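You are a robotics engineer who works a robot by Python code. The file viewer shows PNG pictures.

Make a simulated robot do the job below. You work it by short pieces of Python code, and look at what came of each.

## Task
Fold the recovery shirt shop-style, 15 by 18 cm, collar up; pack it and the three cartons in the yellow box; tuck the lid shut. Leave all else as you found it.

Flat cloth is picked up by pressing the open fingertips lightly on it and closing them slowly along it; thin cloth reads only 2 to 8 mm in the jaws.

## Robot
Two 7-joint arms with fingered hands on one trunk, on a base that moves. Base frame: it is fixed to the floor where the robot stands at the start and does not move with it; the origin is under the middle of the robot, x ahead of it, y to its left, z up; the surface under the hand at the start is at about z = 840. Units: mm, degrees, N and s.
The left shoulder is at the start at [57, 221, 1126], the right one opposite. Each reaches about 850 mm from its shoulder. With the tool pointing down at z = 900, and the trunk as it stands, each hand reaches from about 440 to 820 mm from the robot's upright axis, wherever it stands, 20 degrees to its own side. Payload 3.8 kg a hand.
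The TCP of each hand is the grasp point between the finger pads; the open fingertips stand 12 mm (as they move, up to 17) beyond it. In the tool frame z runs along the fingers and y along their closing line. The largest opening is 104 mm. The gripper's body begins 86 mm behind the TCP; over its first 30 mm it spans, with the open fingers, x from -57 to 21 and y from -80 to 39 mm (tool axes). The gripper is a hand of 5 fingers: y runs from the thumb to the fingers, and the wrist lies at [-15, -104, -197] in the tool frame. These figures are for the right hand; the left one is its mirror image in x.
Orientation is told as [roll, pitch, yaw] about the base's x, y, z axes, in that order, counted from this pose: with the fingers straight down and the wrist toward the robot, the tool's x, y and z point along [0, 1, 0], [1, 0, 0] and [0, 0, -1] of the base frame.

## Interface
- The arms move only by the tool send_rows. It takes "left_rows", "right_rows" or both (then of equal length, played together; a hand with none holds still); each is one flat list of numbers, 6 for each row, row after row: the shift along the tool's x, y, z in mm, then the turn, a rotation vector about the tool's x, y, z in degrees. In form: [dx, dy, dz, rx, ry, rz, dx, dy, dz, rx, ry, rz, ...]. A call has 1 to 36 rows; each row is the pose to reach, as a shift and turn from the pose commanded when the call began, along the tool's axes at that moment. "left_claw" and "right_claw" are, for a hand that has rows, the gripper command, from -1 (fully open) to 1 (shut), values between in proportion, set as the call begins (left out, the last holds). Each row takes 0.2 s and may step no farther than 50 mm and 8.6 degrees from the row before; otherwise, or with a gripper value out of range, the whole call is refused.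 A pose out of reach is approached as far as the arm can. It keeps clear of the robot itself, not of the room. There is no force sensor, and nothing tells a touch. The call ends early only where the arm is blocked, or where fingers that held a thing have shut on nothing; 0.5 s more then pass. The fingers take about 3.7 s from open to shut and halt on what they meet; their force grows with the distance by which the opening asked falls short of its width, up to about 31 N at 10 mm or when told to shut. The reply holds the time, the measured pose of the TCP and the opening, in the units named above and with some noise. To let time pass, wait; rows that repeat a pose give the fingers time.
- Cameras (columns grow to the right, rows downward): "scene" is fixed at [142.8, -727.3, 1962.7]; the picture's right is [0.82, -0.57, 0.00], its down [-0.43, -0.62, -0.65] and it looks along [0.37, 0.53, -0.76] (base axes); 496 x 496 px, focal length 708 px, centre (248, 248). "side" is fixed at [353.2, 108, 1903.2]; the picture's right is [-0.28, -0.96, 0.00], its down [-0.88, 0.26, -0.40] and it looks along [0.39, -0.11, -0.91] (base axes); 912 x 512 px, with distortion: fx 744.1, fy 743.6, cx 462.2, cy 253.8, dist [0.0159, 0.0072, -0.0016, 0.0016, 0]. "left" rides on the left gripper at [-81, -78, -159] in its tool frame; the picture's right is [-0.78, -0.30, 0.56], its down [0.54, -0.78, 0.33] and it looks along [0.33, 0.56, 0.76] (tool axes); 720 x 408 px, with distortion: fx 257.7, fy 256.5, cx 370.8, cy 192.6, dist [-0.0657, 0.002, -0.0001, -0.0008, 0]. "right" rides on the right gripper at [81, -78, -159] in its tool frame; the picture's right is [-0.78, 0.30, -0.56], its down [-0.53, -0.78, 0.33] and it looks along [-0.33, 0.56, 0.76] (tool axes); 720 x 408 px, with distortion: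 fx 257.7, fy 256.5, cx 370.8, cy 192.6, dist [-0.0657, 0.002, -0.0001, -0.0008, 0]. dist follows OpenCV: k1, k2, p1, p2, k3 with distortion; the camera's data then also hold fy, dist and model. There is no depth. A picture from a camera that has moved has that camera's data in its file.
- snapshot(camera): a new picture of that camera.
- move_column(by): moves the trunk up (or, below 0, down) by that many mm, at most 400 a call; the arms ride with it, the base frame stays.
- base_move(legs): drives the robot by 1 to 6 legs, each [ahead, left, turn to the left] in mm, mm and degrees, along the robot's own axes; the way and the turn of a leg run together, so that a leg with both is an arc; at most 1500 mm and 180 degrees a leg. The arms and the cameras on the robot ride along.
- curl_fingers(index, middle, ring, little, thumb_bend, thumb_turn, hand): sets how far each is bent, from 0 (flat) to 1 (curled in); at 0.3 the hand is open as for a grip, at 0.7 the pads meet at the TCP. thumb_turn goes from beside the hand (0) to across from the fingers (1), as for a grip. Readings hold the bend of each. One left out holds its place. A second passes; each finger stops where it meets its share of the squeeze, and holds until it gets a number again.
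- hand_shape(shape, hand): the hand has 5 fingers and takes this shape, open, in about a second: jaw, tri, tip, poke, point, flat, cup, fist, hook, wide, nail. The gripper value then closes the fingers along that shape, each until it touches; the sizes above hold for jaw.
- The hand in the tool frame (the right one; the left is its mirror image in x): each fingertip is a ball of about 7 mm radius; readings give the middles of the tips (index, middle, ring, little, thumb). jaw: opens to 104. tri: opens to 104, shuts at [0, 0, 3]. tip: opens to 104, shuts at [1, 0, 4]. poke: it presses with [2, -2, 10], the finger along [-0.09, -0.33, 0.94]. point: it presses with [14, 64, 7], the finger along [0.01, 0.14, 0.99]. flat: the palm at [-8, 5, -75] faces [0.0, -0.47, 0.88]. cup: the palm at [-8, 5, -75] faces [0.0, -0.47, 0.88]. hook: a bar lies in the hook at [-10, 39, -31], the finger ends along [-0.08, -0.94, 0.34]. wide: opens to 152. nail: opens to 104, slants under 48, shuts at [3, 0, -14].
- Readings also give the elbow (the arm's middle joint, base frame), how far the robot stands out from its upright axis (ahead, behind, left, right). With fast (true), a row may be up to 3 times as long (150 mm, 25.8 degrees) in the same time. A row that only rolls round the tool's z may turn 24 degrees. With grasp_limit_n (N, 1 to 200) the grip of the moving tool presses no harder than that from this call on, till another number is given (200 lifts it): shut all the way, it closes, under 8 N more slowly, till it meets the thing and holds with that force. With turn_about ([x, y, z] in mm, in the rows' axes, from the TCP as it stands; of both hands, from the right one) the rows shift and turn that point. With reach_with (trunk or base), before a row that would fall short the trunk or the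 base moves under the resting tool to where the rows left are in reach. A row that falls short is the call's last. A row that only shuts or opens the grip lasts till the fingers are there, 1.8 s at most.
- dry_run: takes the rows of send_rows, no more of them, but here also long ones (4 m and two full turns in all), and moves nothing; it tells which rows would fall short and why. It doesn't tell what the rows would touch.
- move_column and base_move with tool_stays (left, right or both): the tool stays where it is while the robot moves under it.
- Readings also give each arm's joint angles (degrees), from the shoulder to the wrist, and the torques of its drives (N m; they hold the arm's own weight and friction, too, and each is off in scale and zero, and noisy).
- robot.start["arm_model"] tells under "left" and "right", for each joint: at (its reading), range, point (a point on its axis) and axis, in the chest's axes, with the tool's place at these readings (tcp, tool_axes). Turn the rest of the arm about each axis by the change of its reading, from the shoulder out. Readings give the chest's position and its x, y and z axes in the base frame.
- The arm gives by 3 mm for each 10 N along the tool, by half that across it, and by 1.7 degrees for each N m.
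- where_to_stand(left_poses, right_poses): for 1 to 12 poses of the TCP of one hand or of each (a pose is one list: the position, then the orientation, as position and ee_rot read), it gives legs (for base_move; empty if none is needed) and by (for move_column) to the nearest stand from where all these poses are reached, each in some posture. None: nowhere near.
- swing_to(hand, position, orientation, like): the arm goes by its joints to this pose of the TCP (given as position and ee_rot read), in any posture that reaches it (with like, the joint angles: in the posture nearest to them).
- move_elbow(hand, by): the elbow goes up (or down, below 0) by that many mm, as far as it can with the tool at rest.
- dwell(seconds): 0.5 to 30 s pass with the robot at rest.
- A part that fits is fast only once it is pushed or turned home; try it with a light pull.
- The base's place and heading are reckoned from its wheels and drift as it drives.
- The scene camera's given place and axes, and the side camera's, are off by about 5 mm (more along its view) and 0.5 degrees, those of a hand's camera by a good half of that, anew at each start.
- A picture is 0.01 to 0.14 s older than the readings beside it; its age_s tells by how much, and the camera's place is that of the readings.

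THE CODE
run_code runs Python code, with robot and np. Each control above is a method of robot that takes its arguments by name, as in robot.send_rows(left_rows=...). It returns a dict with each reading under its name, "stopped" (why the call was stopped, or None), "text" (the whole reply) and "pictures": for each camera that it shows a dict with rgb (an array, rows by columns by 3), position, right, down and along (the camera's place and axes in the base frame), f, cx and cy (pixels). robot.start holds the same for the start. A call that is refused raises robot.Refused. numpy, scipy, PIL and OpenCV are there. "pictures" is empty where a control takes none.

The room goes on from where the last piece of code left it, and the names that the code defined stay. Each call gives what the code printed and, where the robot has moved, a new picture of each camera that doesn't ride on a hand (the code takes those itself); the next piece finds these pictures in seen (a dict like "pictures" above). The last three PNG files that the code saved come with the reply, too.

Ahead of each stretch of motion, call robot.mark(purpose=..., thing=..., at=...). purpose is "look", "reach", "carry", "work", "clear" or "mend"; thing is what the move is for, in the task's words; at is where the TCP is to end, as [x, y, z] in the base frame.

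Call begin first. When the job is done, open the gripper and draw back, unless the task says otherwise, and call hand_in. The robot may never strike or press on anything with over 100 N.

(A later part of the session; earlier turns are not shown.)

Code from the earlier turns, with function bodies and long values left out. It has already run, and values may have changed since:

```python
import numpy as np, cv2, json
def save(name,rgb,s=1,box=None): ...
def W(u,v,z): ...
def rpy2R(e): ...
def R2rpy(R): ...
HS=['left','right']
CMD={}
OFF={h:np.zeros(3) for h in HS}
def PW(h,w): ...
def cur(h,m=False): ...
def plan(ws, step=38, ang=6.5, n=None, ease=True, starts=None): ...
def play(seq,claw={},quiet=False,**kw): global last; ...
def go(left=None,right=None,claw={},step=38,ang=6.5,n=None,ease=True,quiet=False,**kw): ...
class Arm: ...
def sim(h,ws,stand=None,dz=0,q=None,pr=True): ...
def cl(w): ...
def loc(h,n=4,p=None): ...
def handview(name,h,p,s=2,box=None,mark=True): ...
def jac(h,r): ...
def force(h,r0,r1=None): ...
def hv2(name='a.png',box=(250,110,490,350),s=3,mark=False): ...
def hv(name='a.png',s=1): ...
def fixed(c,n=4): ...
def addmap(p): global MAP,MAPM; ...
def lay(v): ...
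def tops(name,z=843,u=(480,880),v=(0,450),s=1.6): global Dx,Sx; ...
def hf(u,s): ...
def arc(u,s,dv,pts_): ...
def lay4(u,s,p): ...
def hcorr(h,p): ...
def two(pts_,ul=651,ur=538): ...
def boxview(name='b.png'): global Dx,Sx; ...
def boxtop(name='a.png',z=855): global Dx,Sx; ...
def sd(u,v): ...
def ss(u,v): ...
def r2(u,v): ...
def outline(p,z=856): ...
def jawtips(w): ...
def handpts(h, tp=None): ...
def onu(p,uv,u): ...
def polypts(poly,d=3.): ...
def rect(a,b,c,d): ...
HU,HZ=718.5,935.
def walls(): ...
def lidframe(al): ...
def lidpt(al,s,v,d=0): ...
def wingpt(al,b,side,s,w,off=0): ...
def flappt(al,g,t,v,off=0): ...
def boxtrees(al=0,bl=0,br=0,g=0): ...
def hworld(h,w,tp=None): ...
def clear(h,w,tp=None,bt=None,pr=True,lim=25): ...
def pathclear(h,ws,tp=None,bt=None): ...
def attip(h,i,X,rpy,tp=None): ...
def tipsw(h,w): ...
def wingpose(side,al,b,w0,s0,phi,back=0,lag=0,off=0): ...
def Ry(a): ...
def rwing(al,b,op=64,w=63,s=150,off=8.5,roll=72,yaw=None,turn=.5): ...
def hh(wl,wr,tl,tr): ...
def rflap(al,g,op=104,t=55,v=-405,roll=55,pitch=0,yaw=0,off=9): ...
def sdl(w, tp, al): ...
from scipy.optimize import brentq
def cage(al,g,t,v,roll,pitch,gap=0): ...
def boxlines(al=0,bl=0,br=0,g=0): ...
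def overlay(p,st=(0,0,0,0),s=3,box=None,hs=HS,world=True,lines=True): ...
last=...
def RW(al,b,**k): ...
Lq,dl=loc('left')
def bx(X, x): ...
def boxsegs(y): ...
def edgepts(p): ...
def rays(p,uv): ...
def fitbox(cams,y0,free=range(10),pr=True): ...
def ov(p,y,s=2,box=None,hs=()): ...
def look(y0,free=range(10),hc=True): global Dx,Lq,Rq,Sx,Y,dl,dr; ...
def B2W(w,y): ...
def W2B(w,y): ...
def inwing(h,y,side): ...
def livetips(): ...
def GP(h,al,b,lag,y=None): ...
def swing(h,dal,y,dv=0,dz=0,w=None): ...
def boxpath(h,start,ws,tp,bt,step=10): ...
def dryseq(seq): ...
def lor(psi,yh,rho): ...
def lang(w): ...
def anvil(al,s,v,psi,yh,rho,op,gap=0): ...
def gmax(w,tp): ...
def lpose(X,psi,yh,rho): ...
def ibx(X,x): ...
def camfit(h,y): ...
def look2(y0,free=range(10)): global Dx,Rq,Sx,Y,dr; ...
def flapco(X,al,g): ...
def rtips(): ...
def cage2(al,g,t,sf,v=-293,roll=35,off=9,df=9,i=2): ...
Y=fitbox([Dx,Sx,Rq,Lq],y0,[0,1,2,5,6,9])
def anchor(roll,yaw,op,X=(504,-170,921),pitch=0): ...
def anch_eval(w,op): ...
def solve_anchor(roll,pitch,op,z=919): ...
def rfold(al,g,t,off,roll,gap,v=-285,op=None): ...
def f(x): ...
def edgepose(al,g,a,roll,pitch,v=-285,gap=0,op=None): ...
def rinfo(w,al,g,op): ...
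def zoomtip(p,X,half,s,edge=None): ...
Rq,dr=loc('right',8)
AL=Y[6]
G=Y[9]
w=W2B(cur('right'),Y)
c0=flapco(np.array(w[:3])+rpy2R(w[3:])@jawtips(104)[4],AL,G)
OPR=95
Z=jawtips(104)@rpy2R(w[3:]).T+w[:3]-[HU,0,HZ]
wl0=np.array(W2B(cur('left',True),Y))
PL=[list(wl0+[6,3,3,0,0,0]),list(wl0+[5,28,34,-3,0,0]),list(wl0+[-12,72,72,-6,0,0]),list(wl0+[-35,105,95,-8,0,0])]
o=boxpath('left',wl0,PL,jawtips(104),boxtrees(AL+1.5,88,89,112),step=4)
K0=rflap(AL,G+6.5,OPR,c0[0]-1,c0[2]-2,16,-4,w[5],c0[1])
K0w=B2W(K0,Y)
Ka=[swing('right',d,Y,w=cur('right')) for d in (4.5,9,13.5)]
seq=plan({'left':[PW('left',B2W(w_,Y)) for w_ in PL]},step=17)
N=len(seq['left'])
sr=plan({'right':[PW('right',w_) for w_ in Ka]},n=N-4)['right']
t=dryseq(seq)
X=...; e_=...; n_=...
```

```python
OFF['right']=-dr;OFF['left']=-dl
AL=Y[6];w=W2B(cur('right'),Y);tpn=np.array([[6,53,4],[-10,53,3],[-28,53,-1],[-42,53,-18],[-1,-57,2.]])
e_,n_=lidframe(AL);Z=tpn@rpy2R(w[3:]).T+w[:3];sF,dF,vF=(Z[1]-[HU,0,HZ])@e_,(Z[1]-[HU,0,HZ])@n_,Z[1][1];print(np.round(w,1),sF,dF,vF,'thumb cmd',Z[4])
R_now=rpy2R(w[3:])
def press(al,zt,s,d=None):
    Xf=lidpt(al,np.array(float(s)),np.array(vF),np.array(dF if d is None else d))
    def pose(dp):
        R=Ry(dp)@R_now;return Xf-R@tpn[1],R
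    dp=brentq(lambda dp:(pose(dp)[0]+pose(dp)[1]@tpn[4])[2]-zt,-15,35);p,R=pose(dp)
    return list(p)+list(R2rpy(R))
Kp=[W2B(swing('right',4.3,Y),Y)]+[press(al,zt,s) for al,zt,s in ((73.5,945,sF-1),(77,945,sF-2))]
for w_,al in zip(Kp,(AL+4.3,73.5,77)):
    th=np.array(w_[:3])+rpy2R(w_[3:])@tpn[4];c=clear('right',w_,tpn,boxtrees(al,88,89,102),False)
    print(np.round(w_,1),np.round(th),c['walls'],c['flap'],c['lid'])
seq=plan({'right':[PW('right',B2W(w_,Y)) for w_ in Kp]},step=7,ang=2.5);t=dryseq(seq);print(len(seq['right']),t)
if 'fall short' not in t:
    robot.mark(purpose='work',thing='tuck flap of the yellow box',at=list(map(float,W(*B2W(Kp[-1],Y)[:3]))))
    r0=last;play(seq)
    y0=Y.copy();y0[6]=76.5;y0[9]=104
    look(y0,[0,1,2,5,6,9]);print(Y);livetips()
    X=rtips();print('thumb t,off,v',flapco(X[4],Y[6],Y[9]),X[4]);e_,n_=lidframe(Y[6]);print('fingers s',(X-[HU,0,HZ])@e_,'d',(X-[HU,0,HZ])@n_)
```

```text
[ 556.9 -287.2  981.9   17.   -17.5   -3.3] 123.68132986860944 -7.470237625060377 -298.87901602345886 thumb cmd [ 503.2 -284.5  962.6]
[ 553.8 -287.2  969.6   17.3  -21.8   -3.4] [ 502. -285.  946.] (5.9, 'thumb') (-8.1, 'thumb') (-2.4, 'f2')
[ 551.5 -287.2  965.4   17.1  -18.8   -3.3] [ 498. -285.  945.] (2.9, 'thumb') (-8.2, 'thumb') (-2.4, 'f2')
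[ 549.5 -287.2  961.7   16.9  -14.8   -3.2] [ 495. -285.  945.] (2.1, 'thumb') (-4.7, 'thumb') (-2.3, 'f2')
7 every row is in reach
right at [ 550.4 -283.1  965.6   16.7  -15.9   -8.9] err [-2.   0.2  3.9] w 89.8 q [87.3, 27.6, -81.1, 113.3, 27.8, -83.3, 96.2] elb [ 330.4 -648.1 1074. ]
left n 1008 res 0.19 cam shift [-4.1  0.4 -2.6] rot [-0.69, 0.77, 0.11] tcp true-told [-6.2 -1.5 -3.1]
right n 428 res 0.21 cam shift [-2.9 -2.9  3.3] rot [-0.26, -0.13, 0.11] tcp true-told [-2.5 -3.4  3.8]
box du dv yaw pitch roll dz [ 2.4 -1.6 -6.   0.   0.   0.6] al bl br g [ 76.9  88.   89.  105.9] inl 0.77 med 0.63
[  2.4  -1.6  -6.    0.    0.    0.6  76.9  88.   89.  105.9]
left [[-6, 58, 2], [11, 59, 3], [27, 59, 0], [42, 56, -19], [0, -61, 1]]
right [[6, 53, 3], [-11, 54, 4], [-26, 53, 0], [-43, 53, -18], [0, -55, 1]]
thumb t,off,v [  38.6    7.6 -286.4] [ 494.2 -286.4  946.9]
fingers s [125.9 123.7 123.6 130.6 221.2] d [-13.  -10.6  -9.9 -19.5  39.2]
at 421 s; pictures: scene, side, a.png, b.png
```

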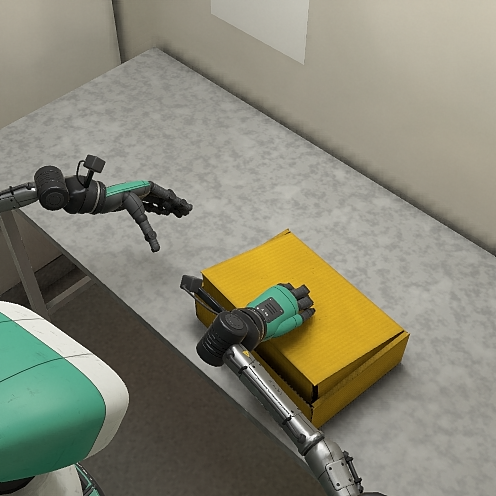

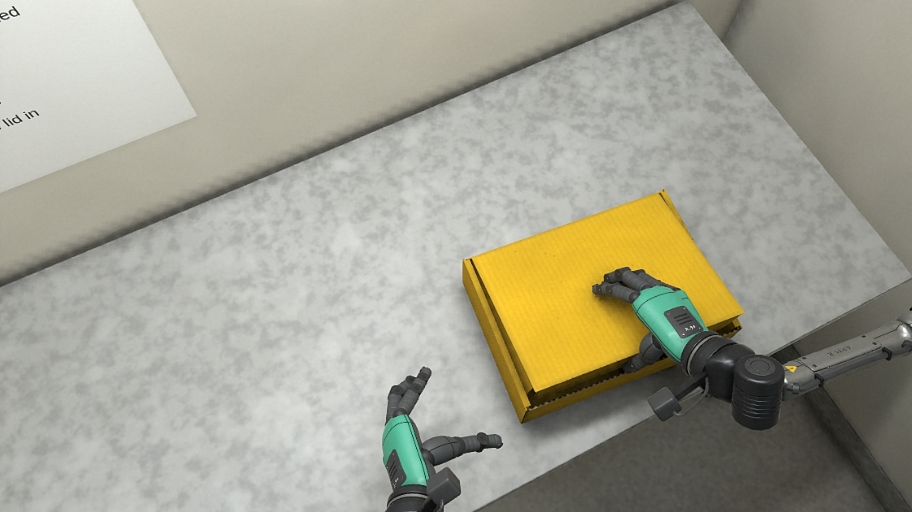

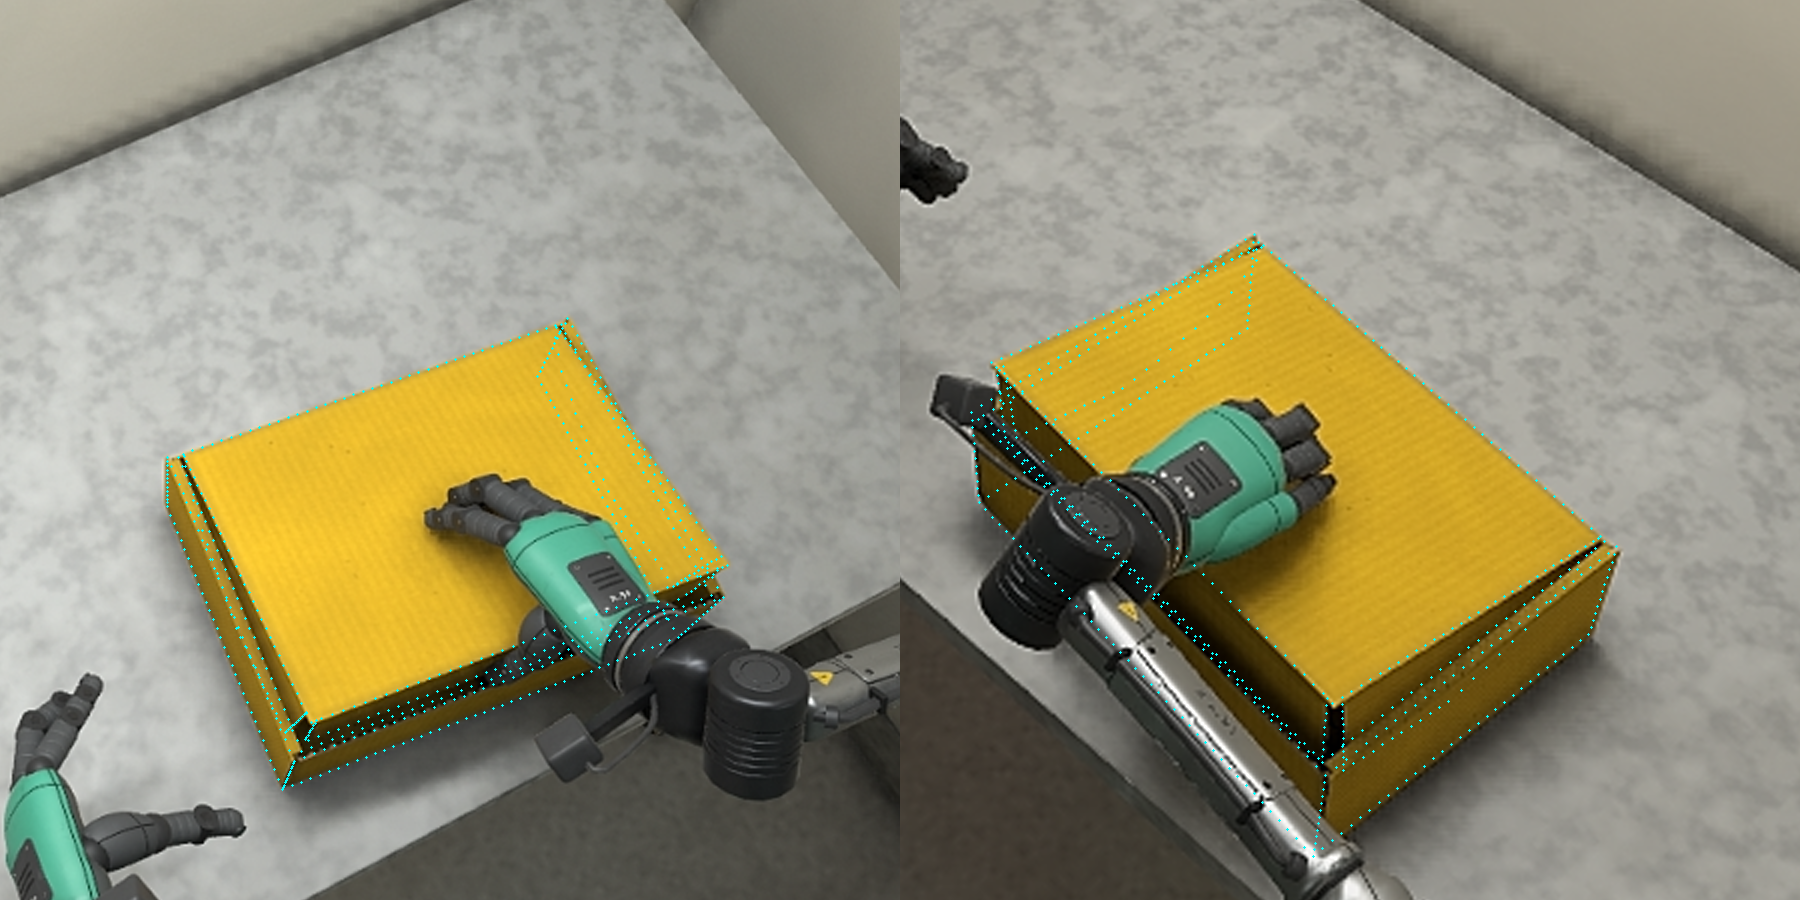

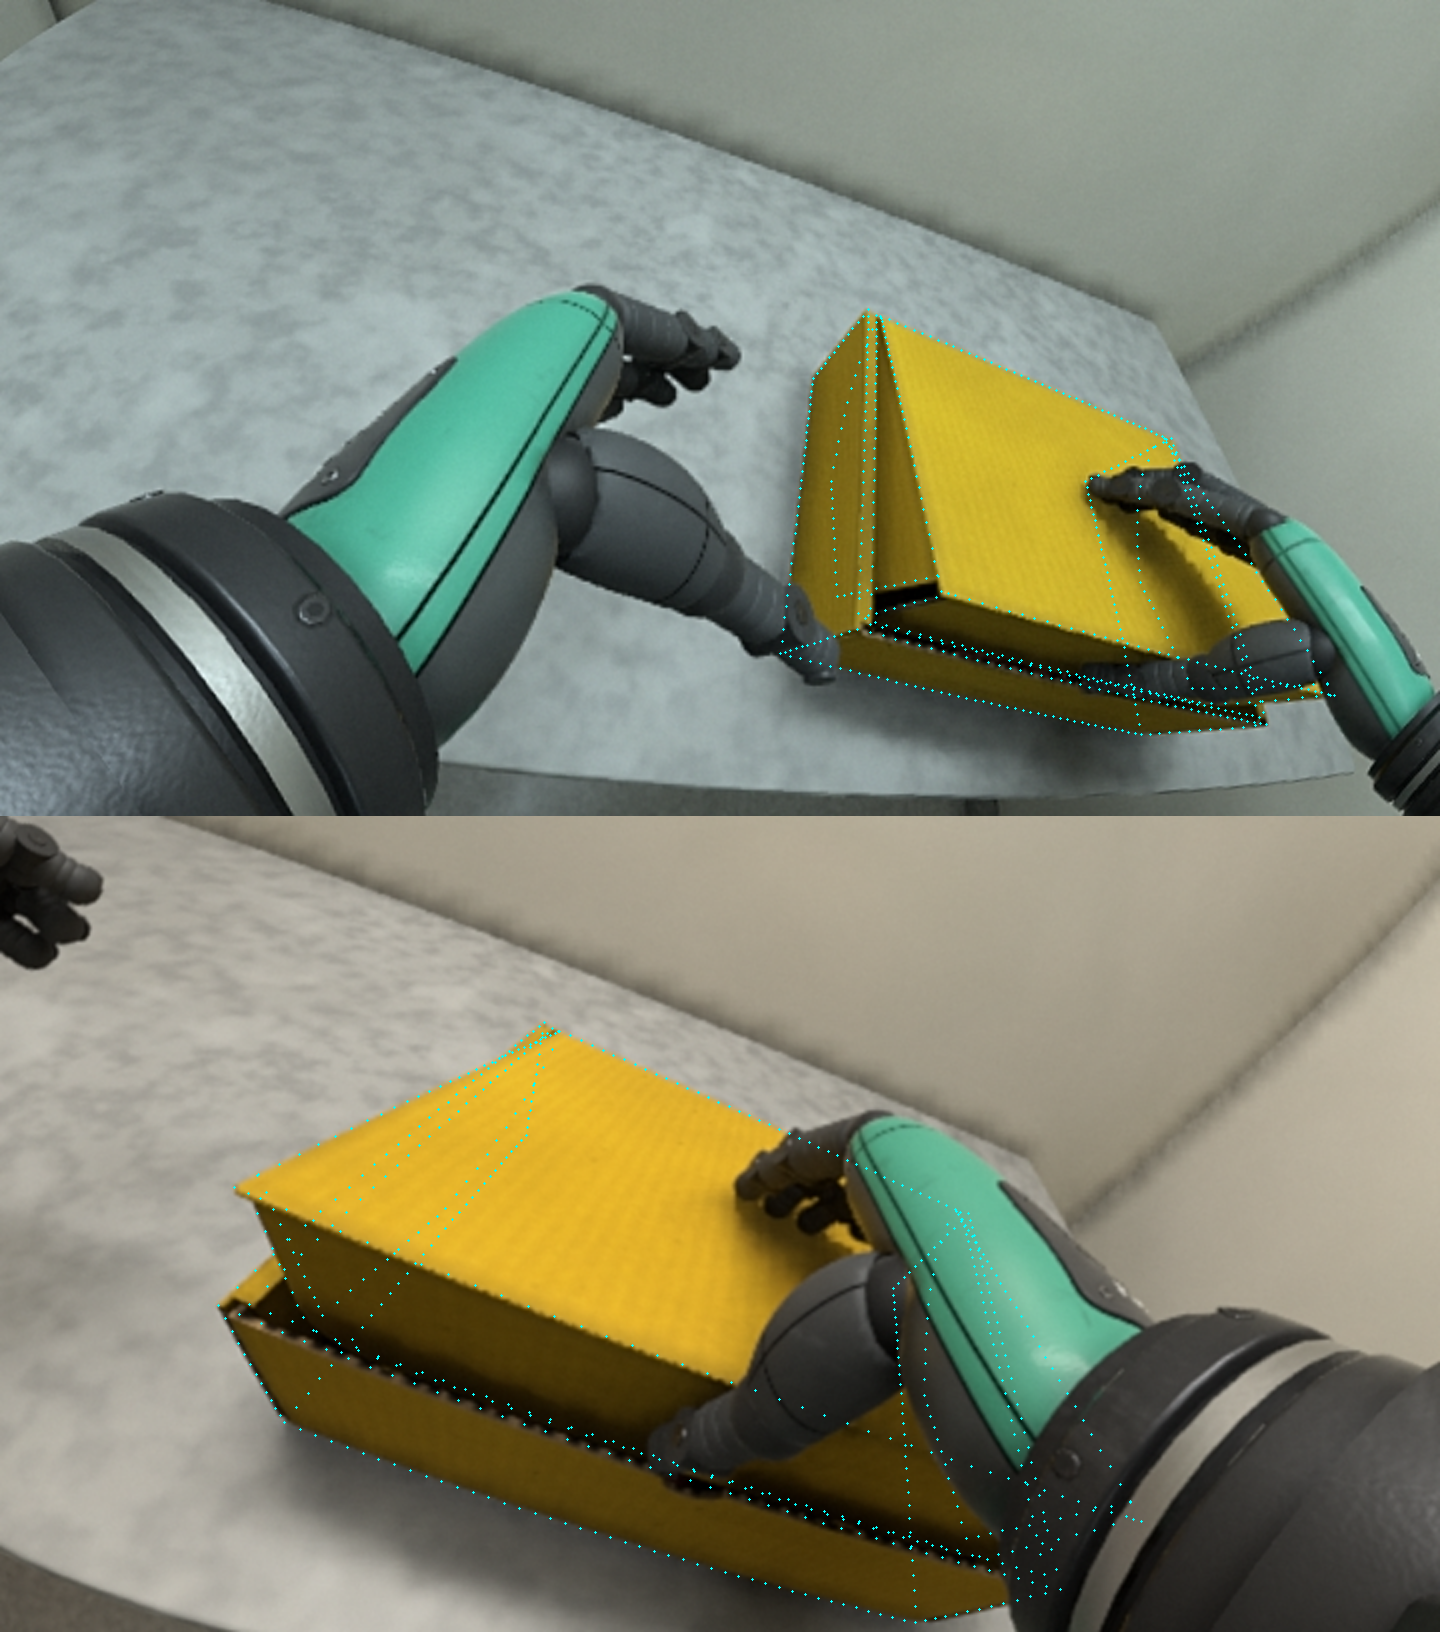

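```python
Kp=[press(al,zt,s) for al,zt,s in ((81,946,sF-2),(85,947,sF-3),(88,948,sF-3.5),(90.3,949,sF-4))]
for w_,al in zip(Kp,(81,85,88,90.3)):
    th=np.array(w_[:3])+rpy2R(w_[3:])@tpn[4];c=clear('right',w_,tpn,boxtrees(al,88,89,100),False)
    print(np.round(w_,1),np.round(th),c['walls'],c['flap'],c['lid'])
seq=plan({'right':[PW('right',B2W(w_,Y)) for w_ in Kp]},step=6,ang=3);t=dryseq(seq);print(len(seq['right']),t)
if 'fall short' not in t:
    robot.mark(purpose='work',thing='lid of the yellow box',at=list(map(float,W(*B2W(Kp[-1],Y)[:3]))))
    r0=last;play(seq)
    y0=Y.copy();y0[6]=89;y0[9]=98
    look(y0,[0,1,2,5,6]);print(Y);livetips();print(force('right',r0))
    X=rtips();e_,n_=lidframe(Y[6]);print('fingers s',(X-[HU,0,HZ])@e_,'d',(X-[HU,0,HZ])@n_)
```

```text
[ 546.9 -287.2  958.    16.6   -9.9   -3.2] [ 491. -285.  946.] (3.1, 'thumb') (-2.9, 'thumb') (-2.3, 'f2')
[ 546.2 -287.2  954.1   16.3   -4.9   -3.1] [ 490. -285.  947.] (4.0, 'thumb') (-3.7, 'thumb') (-3.7, 'thumb')
[ 546.1 -287.2  951.3   16.1   -1.1   -3.1] [ 489. -285.  948.] (5.0, 'thumb') (-1.9, 'thumb') (-2.0, 'f2')
[ 546.6 -287.2  949.3   16.     1.9   -3.1] [ 490. -285.  949.] (6.0, 'thumb') (6.8, 'thumb') (-2.0, 'f2')
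8 every row is in reach
right at [ 548.3 -282.9  952.3   15.7    1.3   -9.1] err [-1.5 -0.1  3. ] w 91.4 q [87.5, 25.1, -75.8, 103.6, 46.9, -83.8, 89.0] elb [ 335.4 -637.  1077.1]
left n 1012 res 0.18 cam shift [-4.   0.2 -2.5] rot [-0.69, 0.77, 0.11] tcp true-told [-6.2 -1.6 -3. ]
right n 551 res 0.18 cam shift [-2.1 -3.1  2.3] rot [-0.17, -0.27, 0.14] tcp true-told [-1.2 -3.5  2.7]
box du dv yaw pitch roll dz [ 5.1 -1.7 -6.7  0.   0.   0.5] al bl br g [109.3  88.   89.   98. ] inl 0.82 med 0.57
[  5.1  -1.7  -6.7   0.    0.    0.5 109.3  88.   89.   98. ]
left [[-6, 58, 2], [11, 59, 3], [27, 59, 0], [42, 56, -19], [0, -61, 1]]
right [[6, 52, 3], [-12, 51, 3], [-28, 50, 1], [-43, 53, -18], [0, -55, 2]]
[ 0.2 -1.5 -1.6]
fingers s [111.7 115.9 116.3 109.4 212.7] d [-50.7 -48.  -46.3 -58.5 -88.6]
at 423 s; pictures: scene, side, a.png, b.png
```

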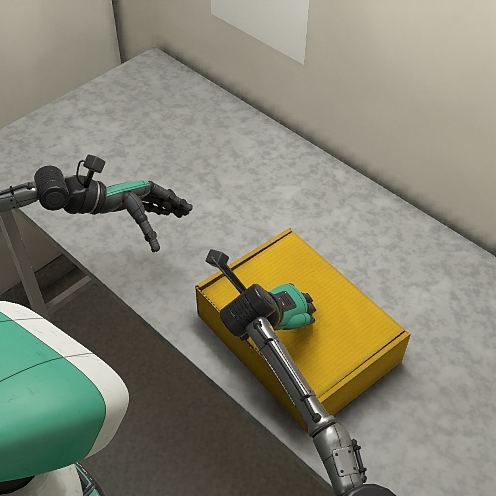

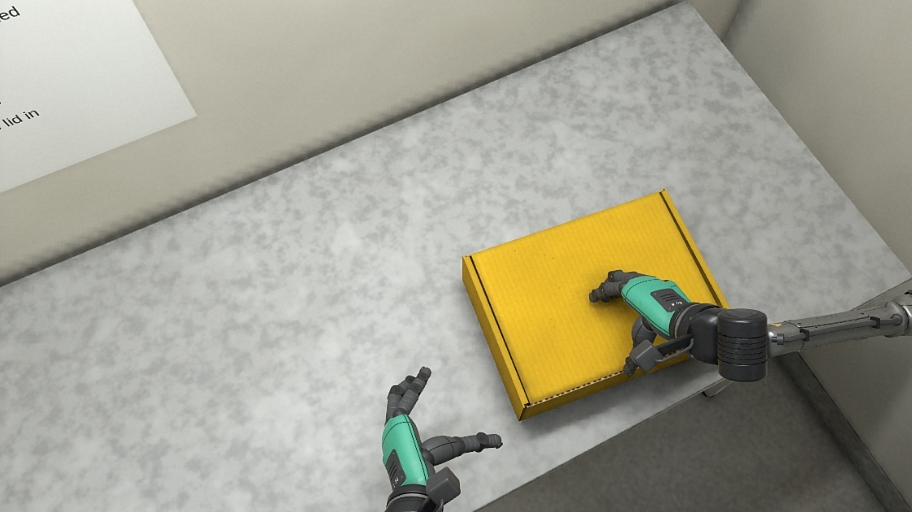

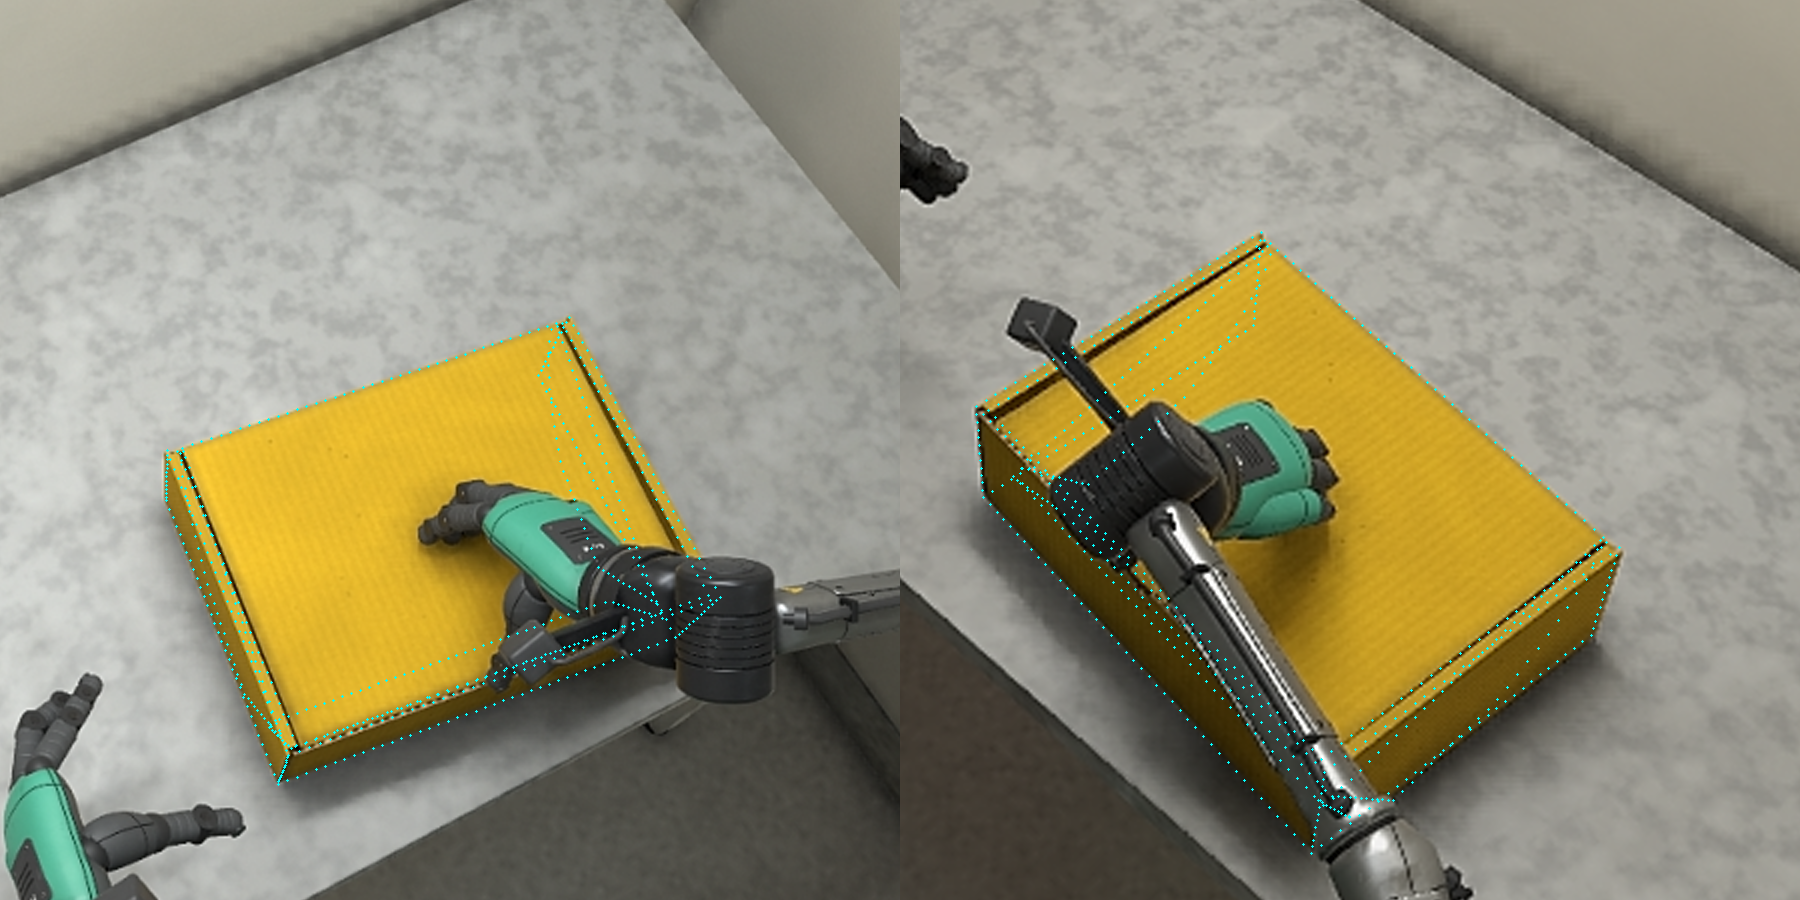

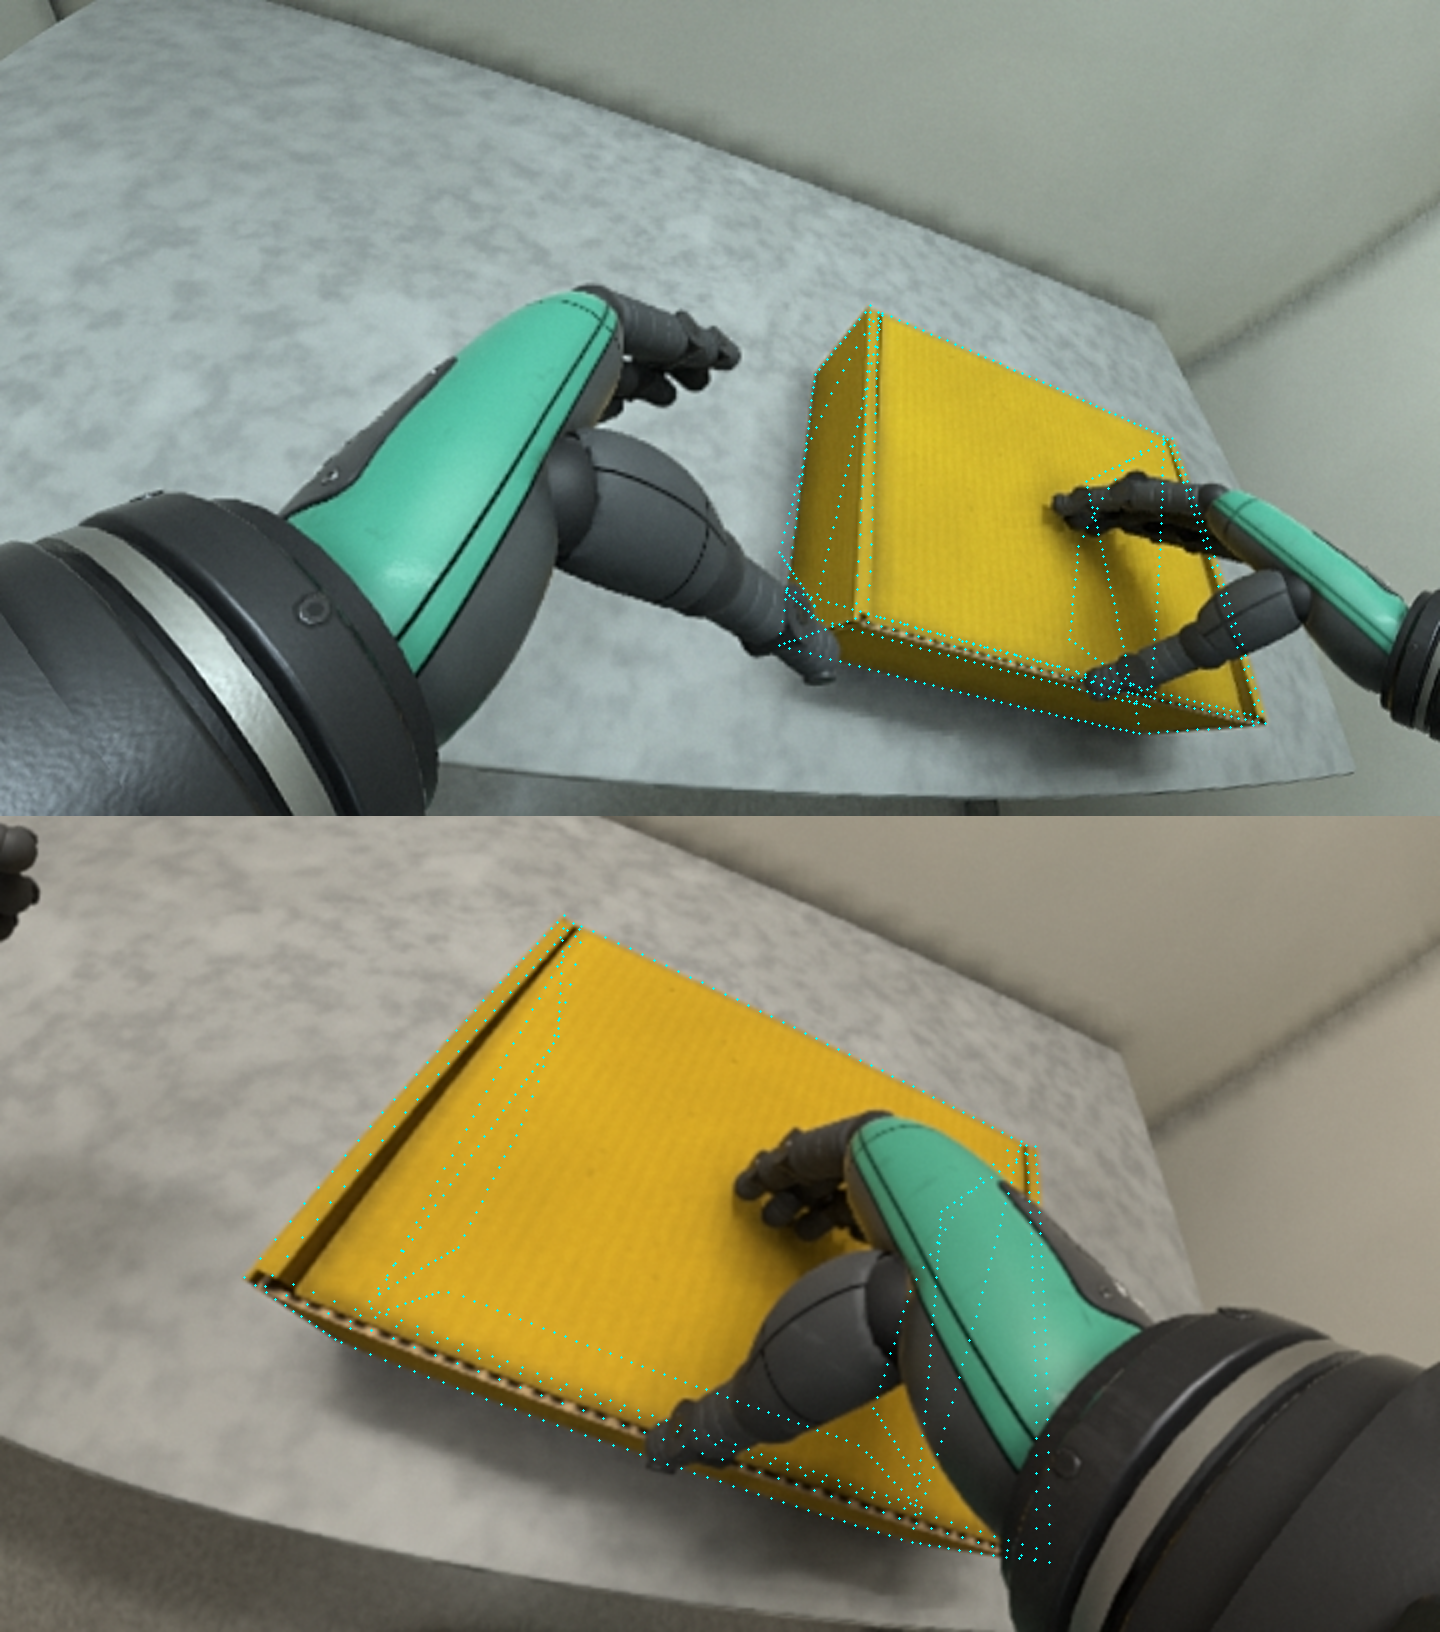

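```python
Y[6]=91
w=cur('right')
P_=[list(w+[-1,-2,30,0,0,0]),list(w+[-15,-70,105,0,0,0]),list(w+[-30,-170,145,0,0,0])]
sim('right',P_)
seq=plan({'right':[PW('right',w_) for w_ in P_]},step=32);t=dryseq(seq);print(len(seq['right']),t)
if 'fall short' not in t:
    robot.mark(purpose='clear',thing='yellow box',at=list(map(float,W(*P_[-1][:3]))))
    play(seq,claw={'right':-1})
    Dx=fixed('side',6);Sx=fixed('scene',6);Lq,dl=loc('left');Rq,dr=loc('right')
    up=lambda p,s,b:cv2.resize(np.ascontiguousarray(p['rgb']).astype(np.uint8),None,fx=s,fy=s,interpolation=cv2.INTER_CUBIC)[b[1]*s:b[3]*s,b[0]*s:b[2]*s]
    save('a.png',np.hstack([up(Dx,3,(440,150,760,450)),up(Sx,4,(185,215,420,440))]))
    save('b.png',np.vstack([up(Lq,2,(0,0,720,408)),up(Rq,2,(0,0,720,408))]))
```

```text
[ 549 -285  979   16    2   -9] e0 m30(j6) [ 91  25 -75 103  51 -85  88] elb [ 337 -637 1093] wr [ 443 -333 1164]
[ 535 -353 1054   16    2   -9] e0 m29(j6) [102  38 -74 110  65 -86  84] elb [ 310 -694 1146] wr [ 429 -401 1239]
[ 520 -453 1094   16    2   -9] e0 m29(j6) [103  54 -68 115  75 -86  73] elb [ 254 -759 1152] wr [ 414 -501 1279]
10 every row is in reach
right at [ 518.7 -452.7 1094.8   15.9    1.8   -9.1] err [-1.1  0.   0.5] w 96.8 q [94.1, 51.5, -57.2, 115.4, 70.2, -91.9, 72.0] elb [ 264.8 -751.2 1125. ]
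left n 1022 res 0.19 cam shift [-4.1  0.2 -2.9] rot [-0.69, 0.74, 0.12] tcp true-told [-6.2 -1.7 -3.3]
right n 753 res 0.18 cam shift [-2.5 -3.2  2.3] rot [-0.16, -0.26, 0.09] tcp true-told [-1.6 -3.6  2.7]
at 439 s; pictures: scene, side, a.png, b.png
```

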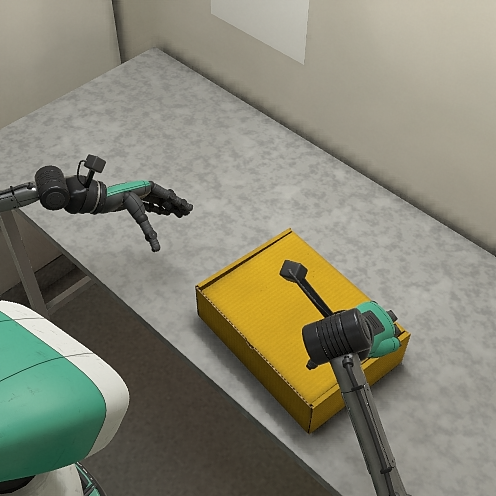

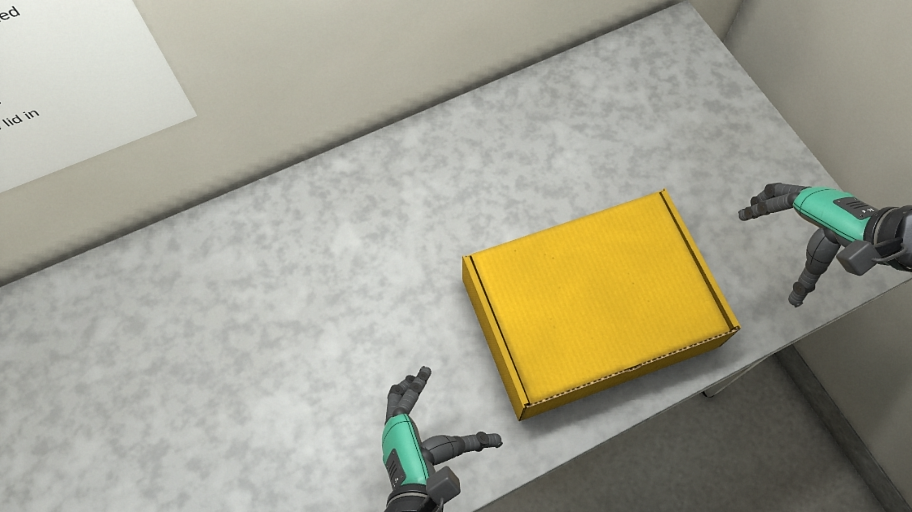

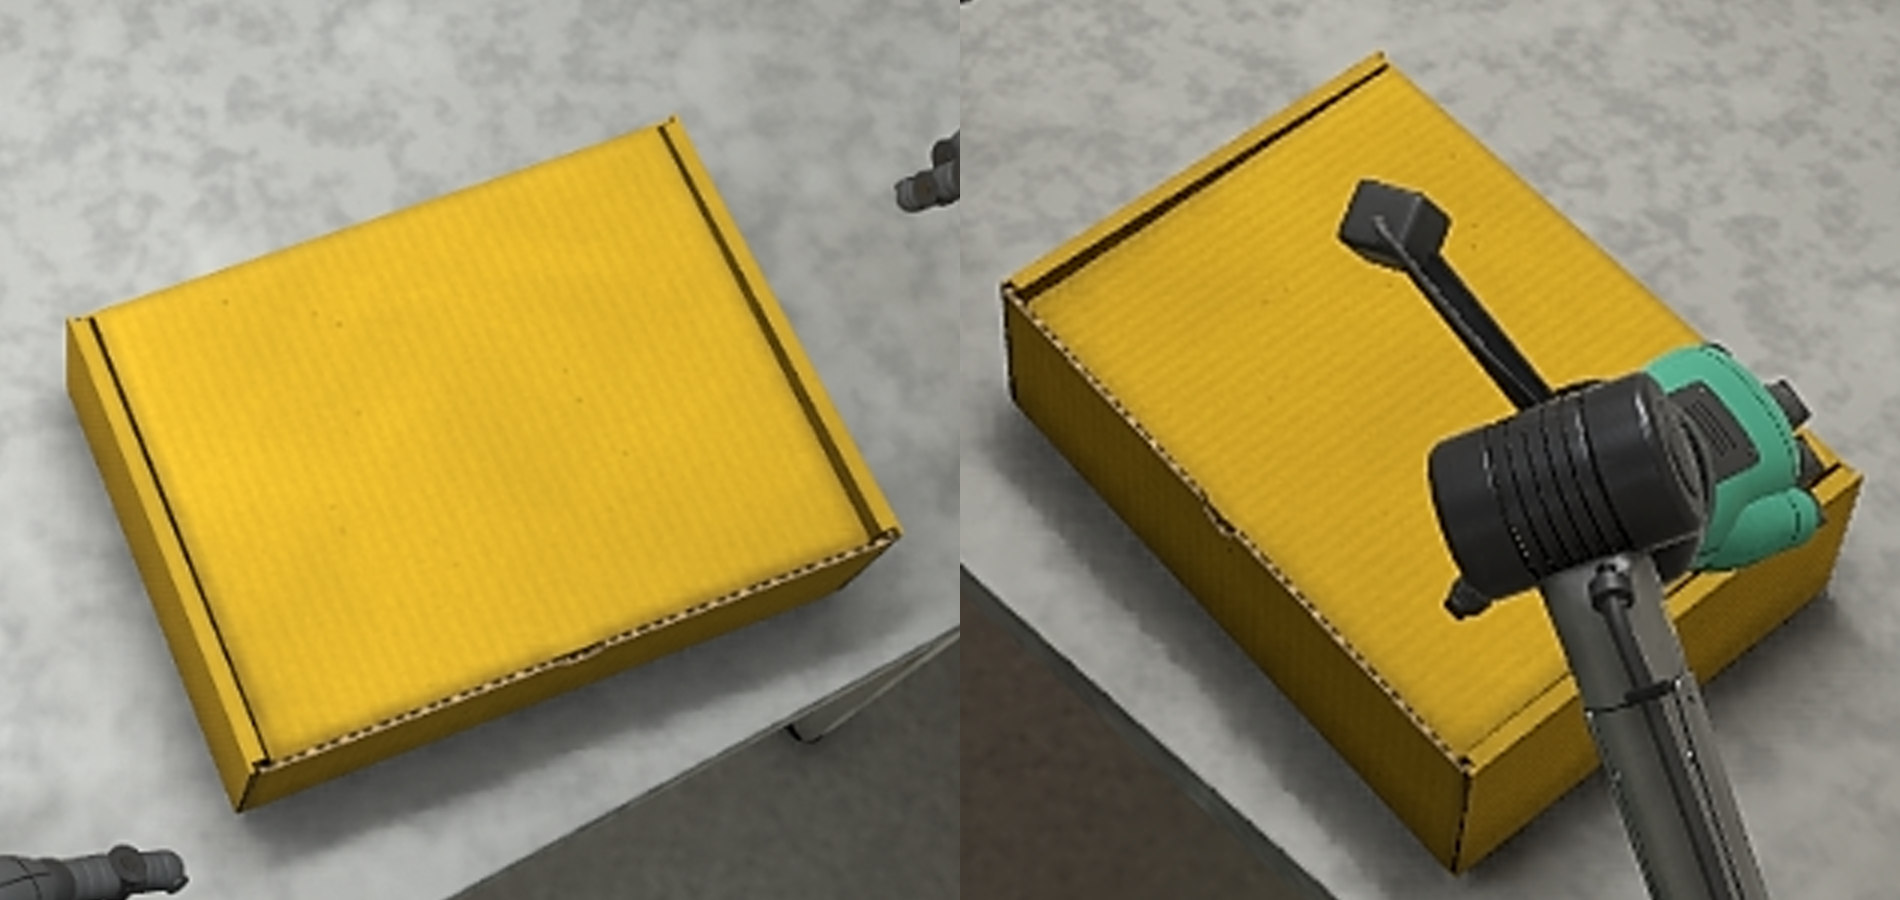

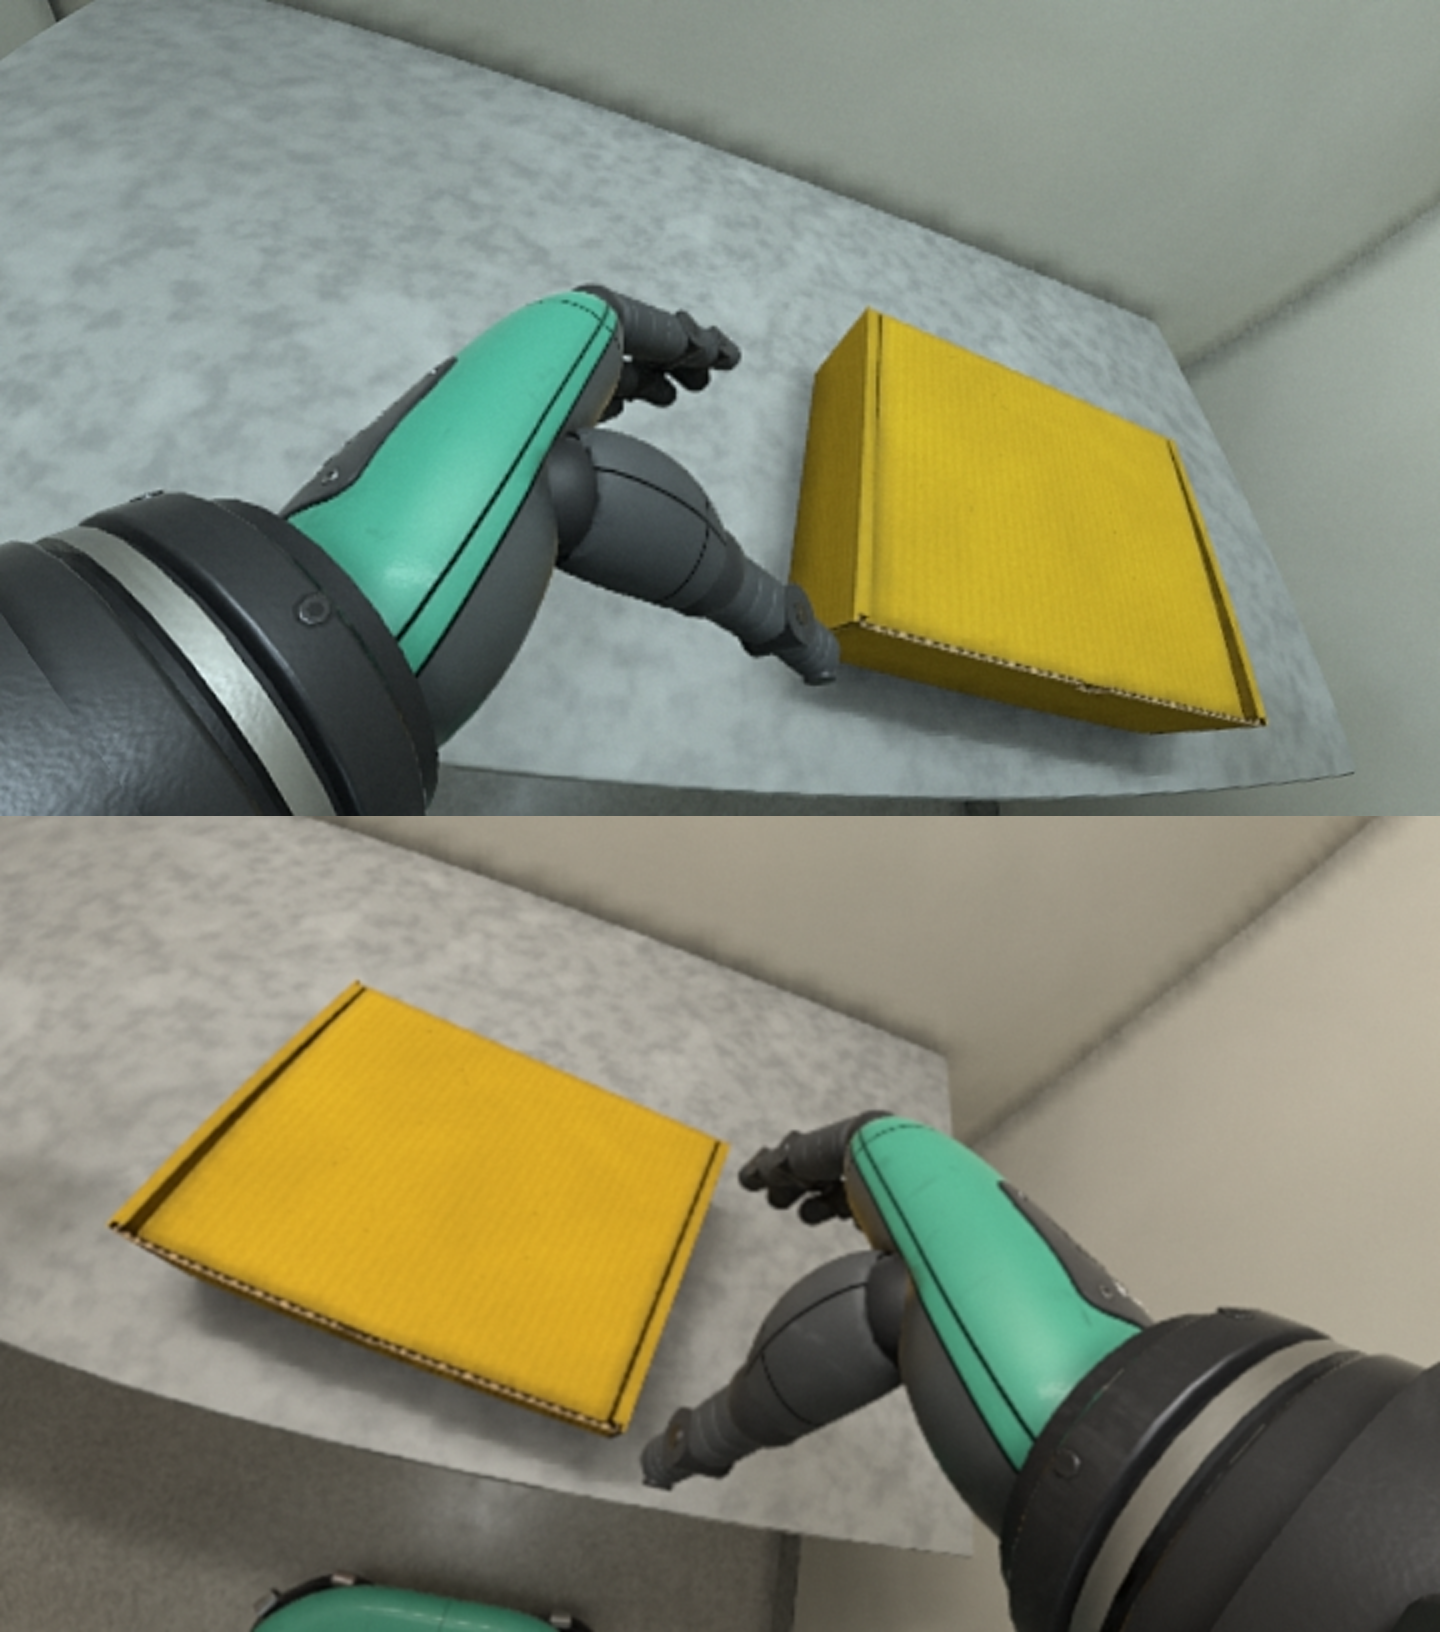

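```python
A0=Rq['rgb'].astype(float)
last=robot.dwell(seconds=5) or last
Dx=fixed('side',4);Sx=fixed('scene',4);R2,dr=loc('right')
Yf=fitbox([Dx,Sx,R2],Y,[0,1,2,5]);print(Yf)
g=lambda a:cv2.GaussianBlur(np.asarray(a,np.float32).mean(2),(0,0),1)
roi=(slice(75,320),slice(45,370));print('shift px',cv2.phaseCorrelate(g(A0)[roi],g(R2['rgb'])[roi])[0],'max diff',np.abs(g(A0)-g(R2['rgb']))[roi].max())
for h in HS: print(h,clear(h,W2B(cur(h,True),Yf),None,boxtrees(90,88,89,98),False),last[h+'_grip_width'])
save('a.png',up(R2,4,(40,70,380,325)))
```

```text
right n 753 res 0.18 cam shift [-2.4 -3.3  2.3] rot [-0.16, -0.25, 0.09] tcp true-told [-1.6 -3.7  2.8]
box du dv yaw pitch roll dz [ 5.2 -2.5 -6.7  0.   0.   0.9] al bl br g [91. 88. 89. 98.] inl 0.89 med 0.55
[ 5.2 -2.5 -6.7  0.   0.   0.9 91.  88.  89.  98. ]
shift px (-0.0022940079063857866, 0.01687323972537058) max diff 12.416351
left {'walls': (95.0, 'thumb'), 'lid': (102.0, 'thumb'), 'wingL': (104.9, 'thumb'), 'wingR': (365.3, 'thumb'), 'flap': (104.5, 'thumb'), 'table': (129.7, 'f2')} 99.8
right {'walls': (144.5, 'f1'), 'lid': (145.4, 'f1'), 'wingL': (338.2, 'f0'), 'wingR': (145.4, 'f1'), 'flap': (153.7, 'thumb'), 'table': (237.5, 'f2')} 96.8
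at 454 s; pictures: scene, side, a.png
```

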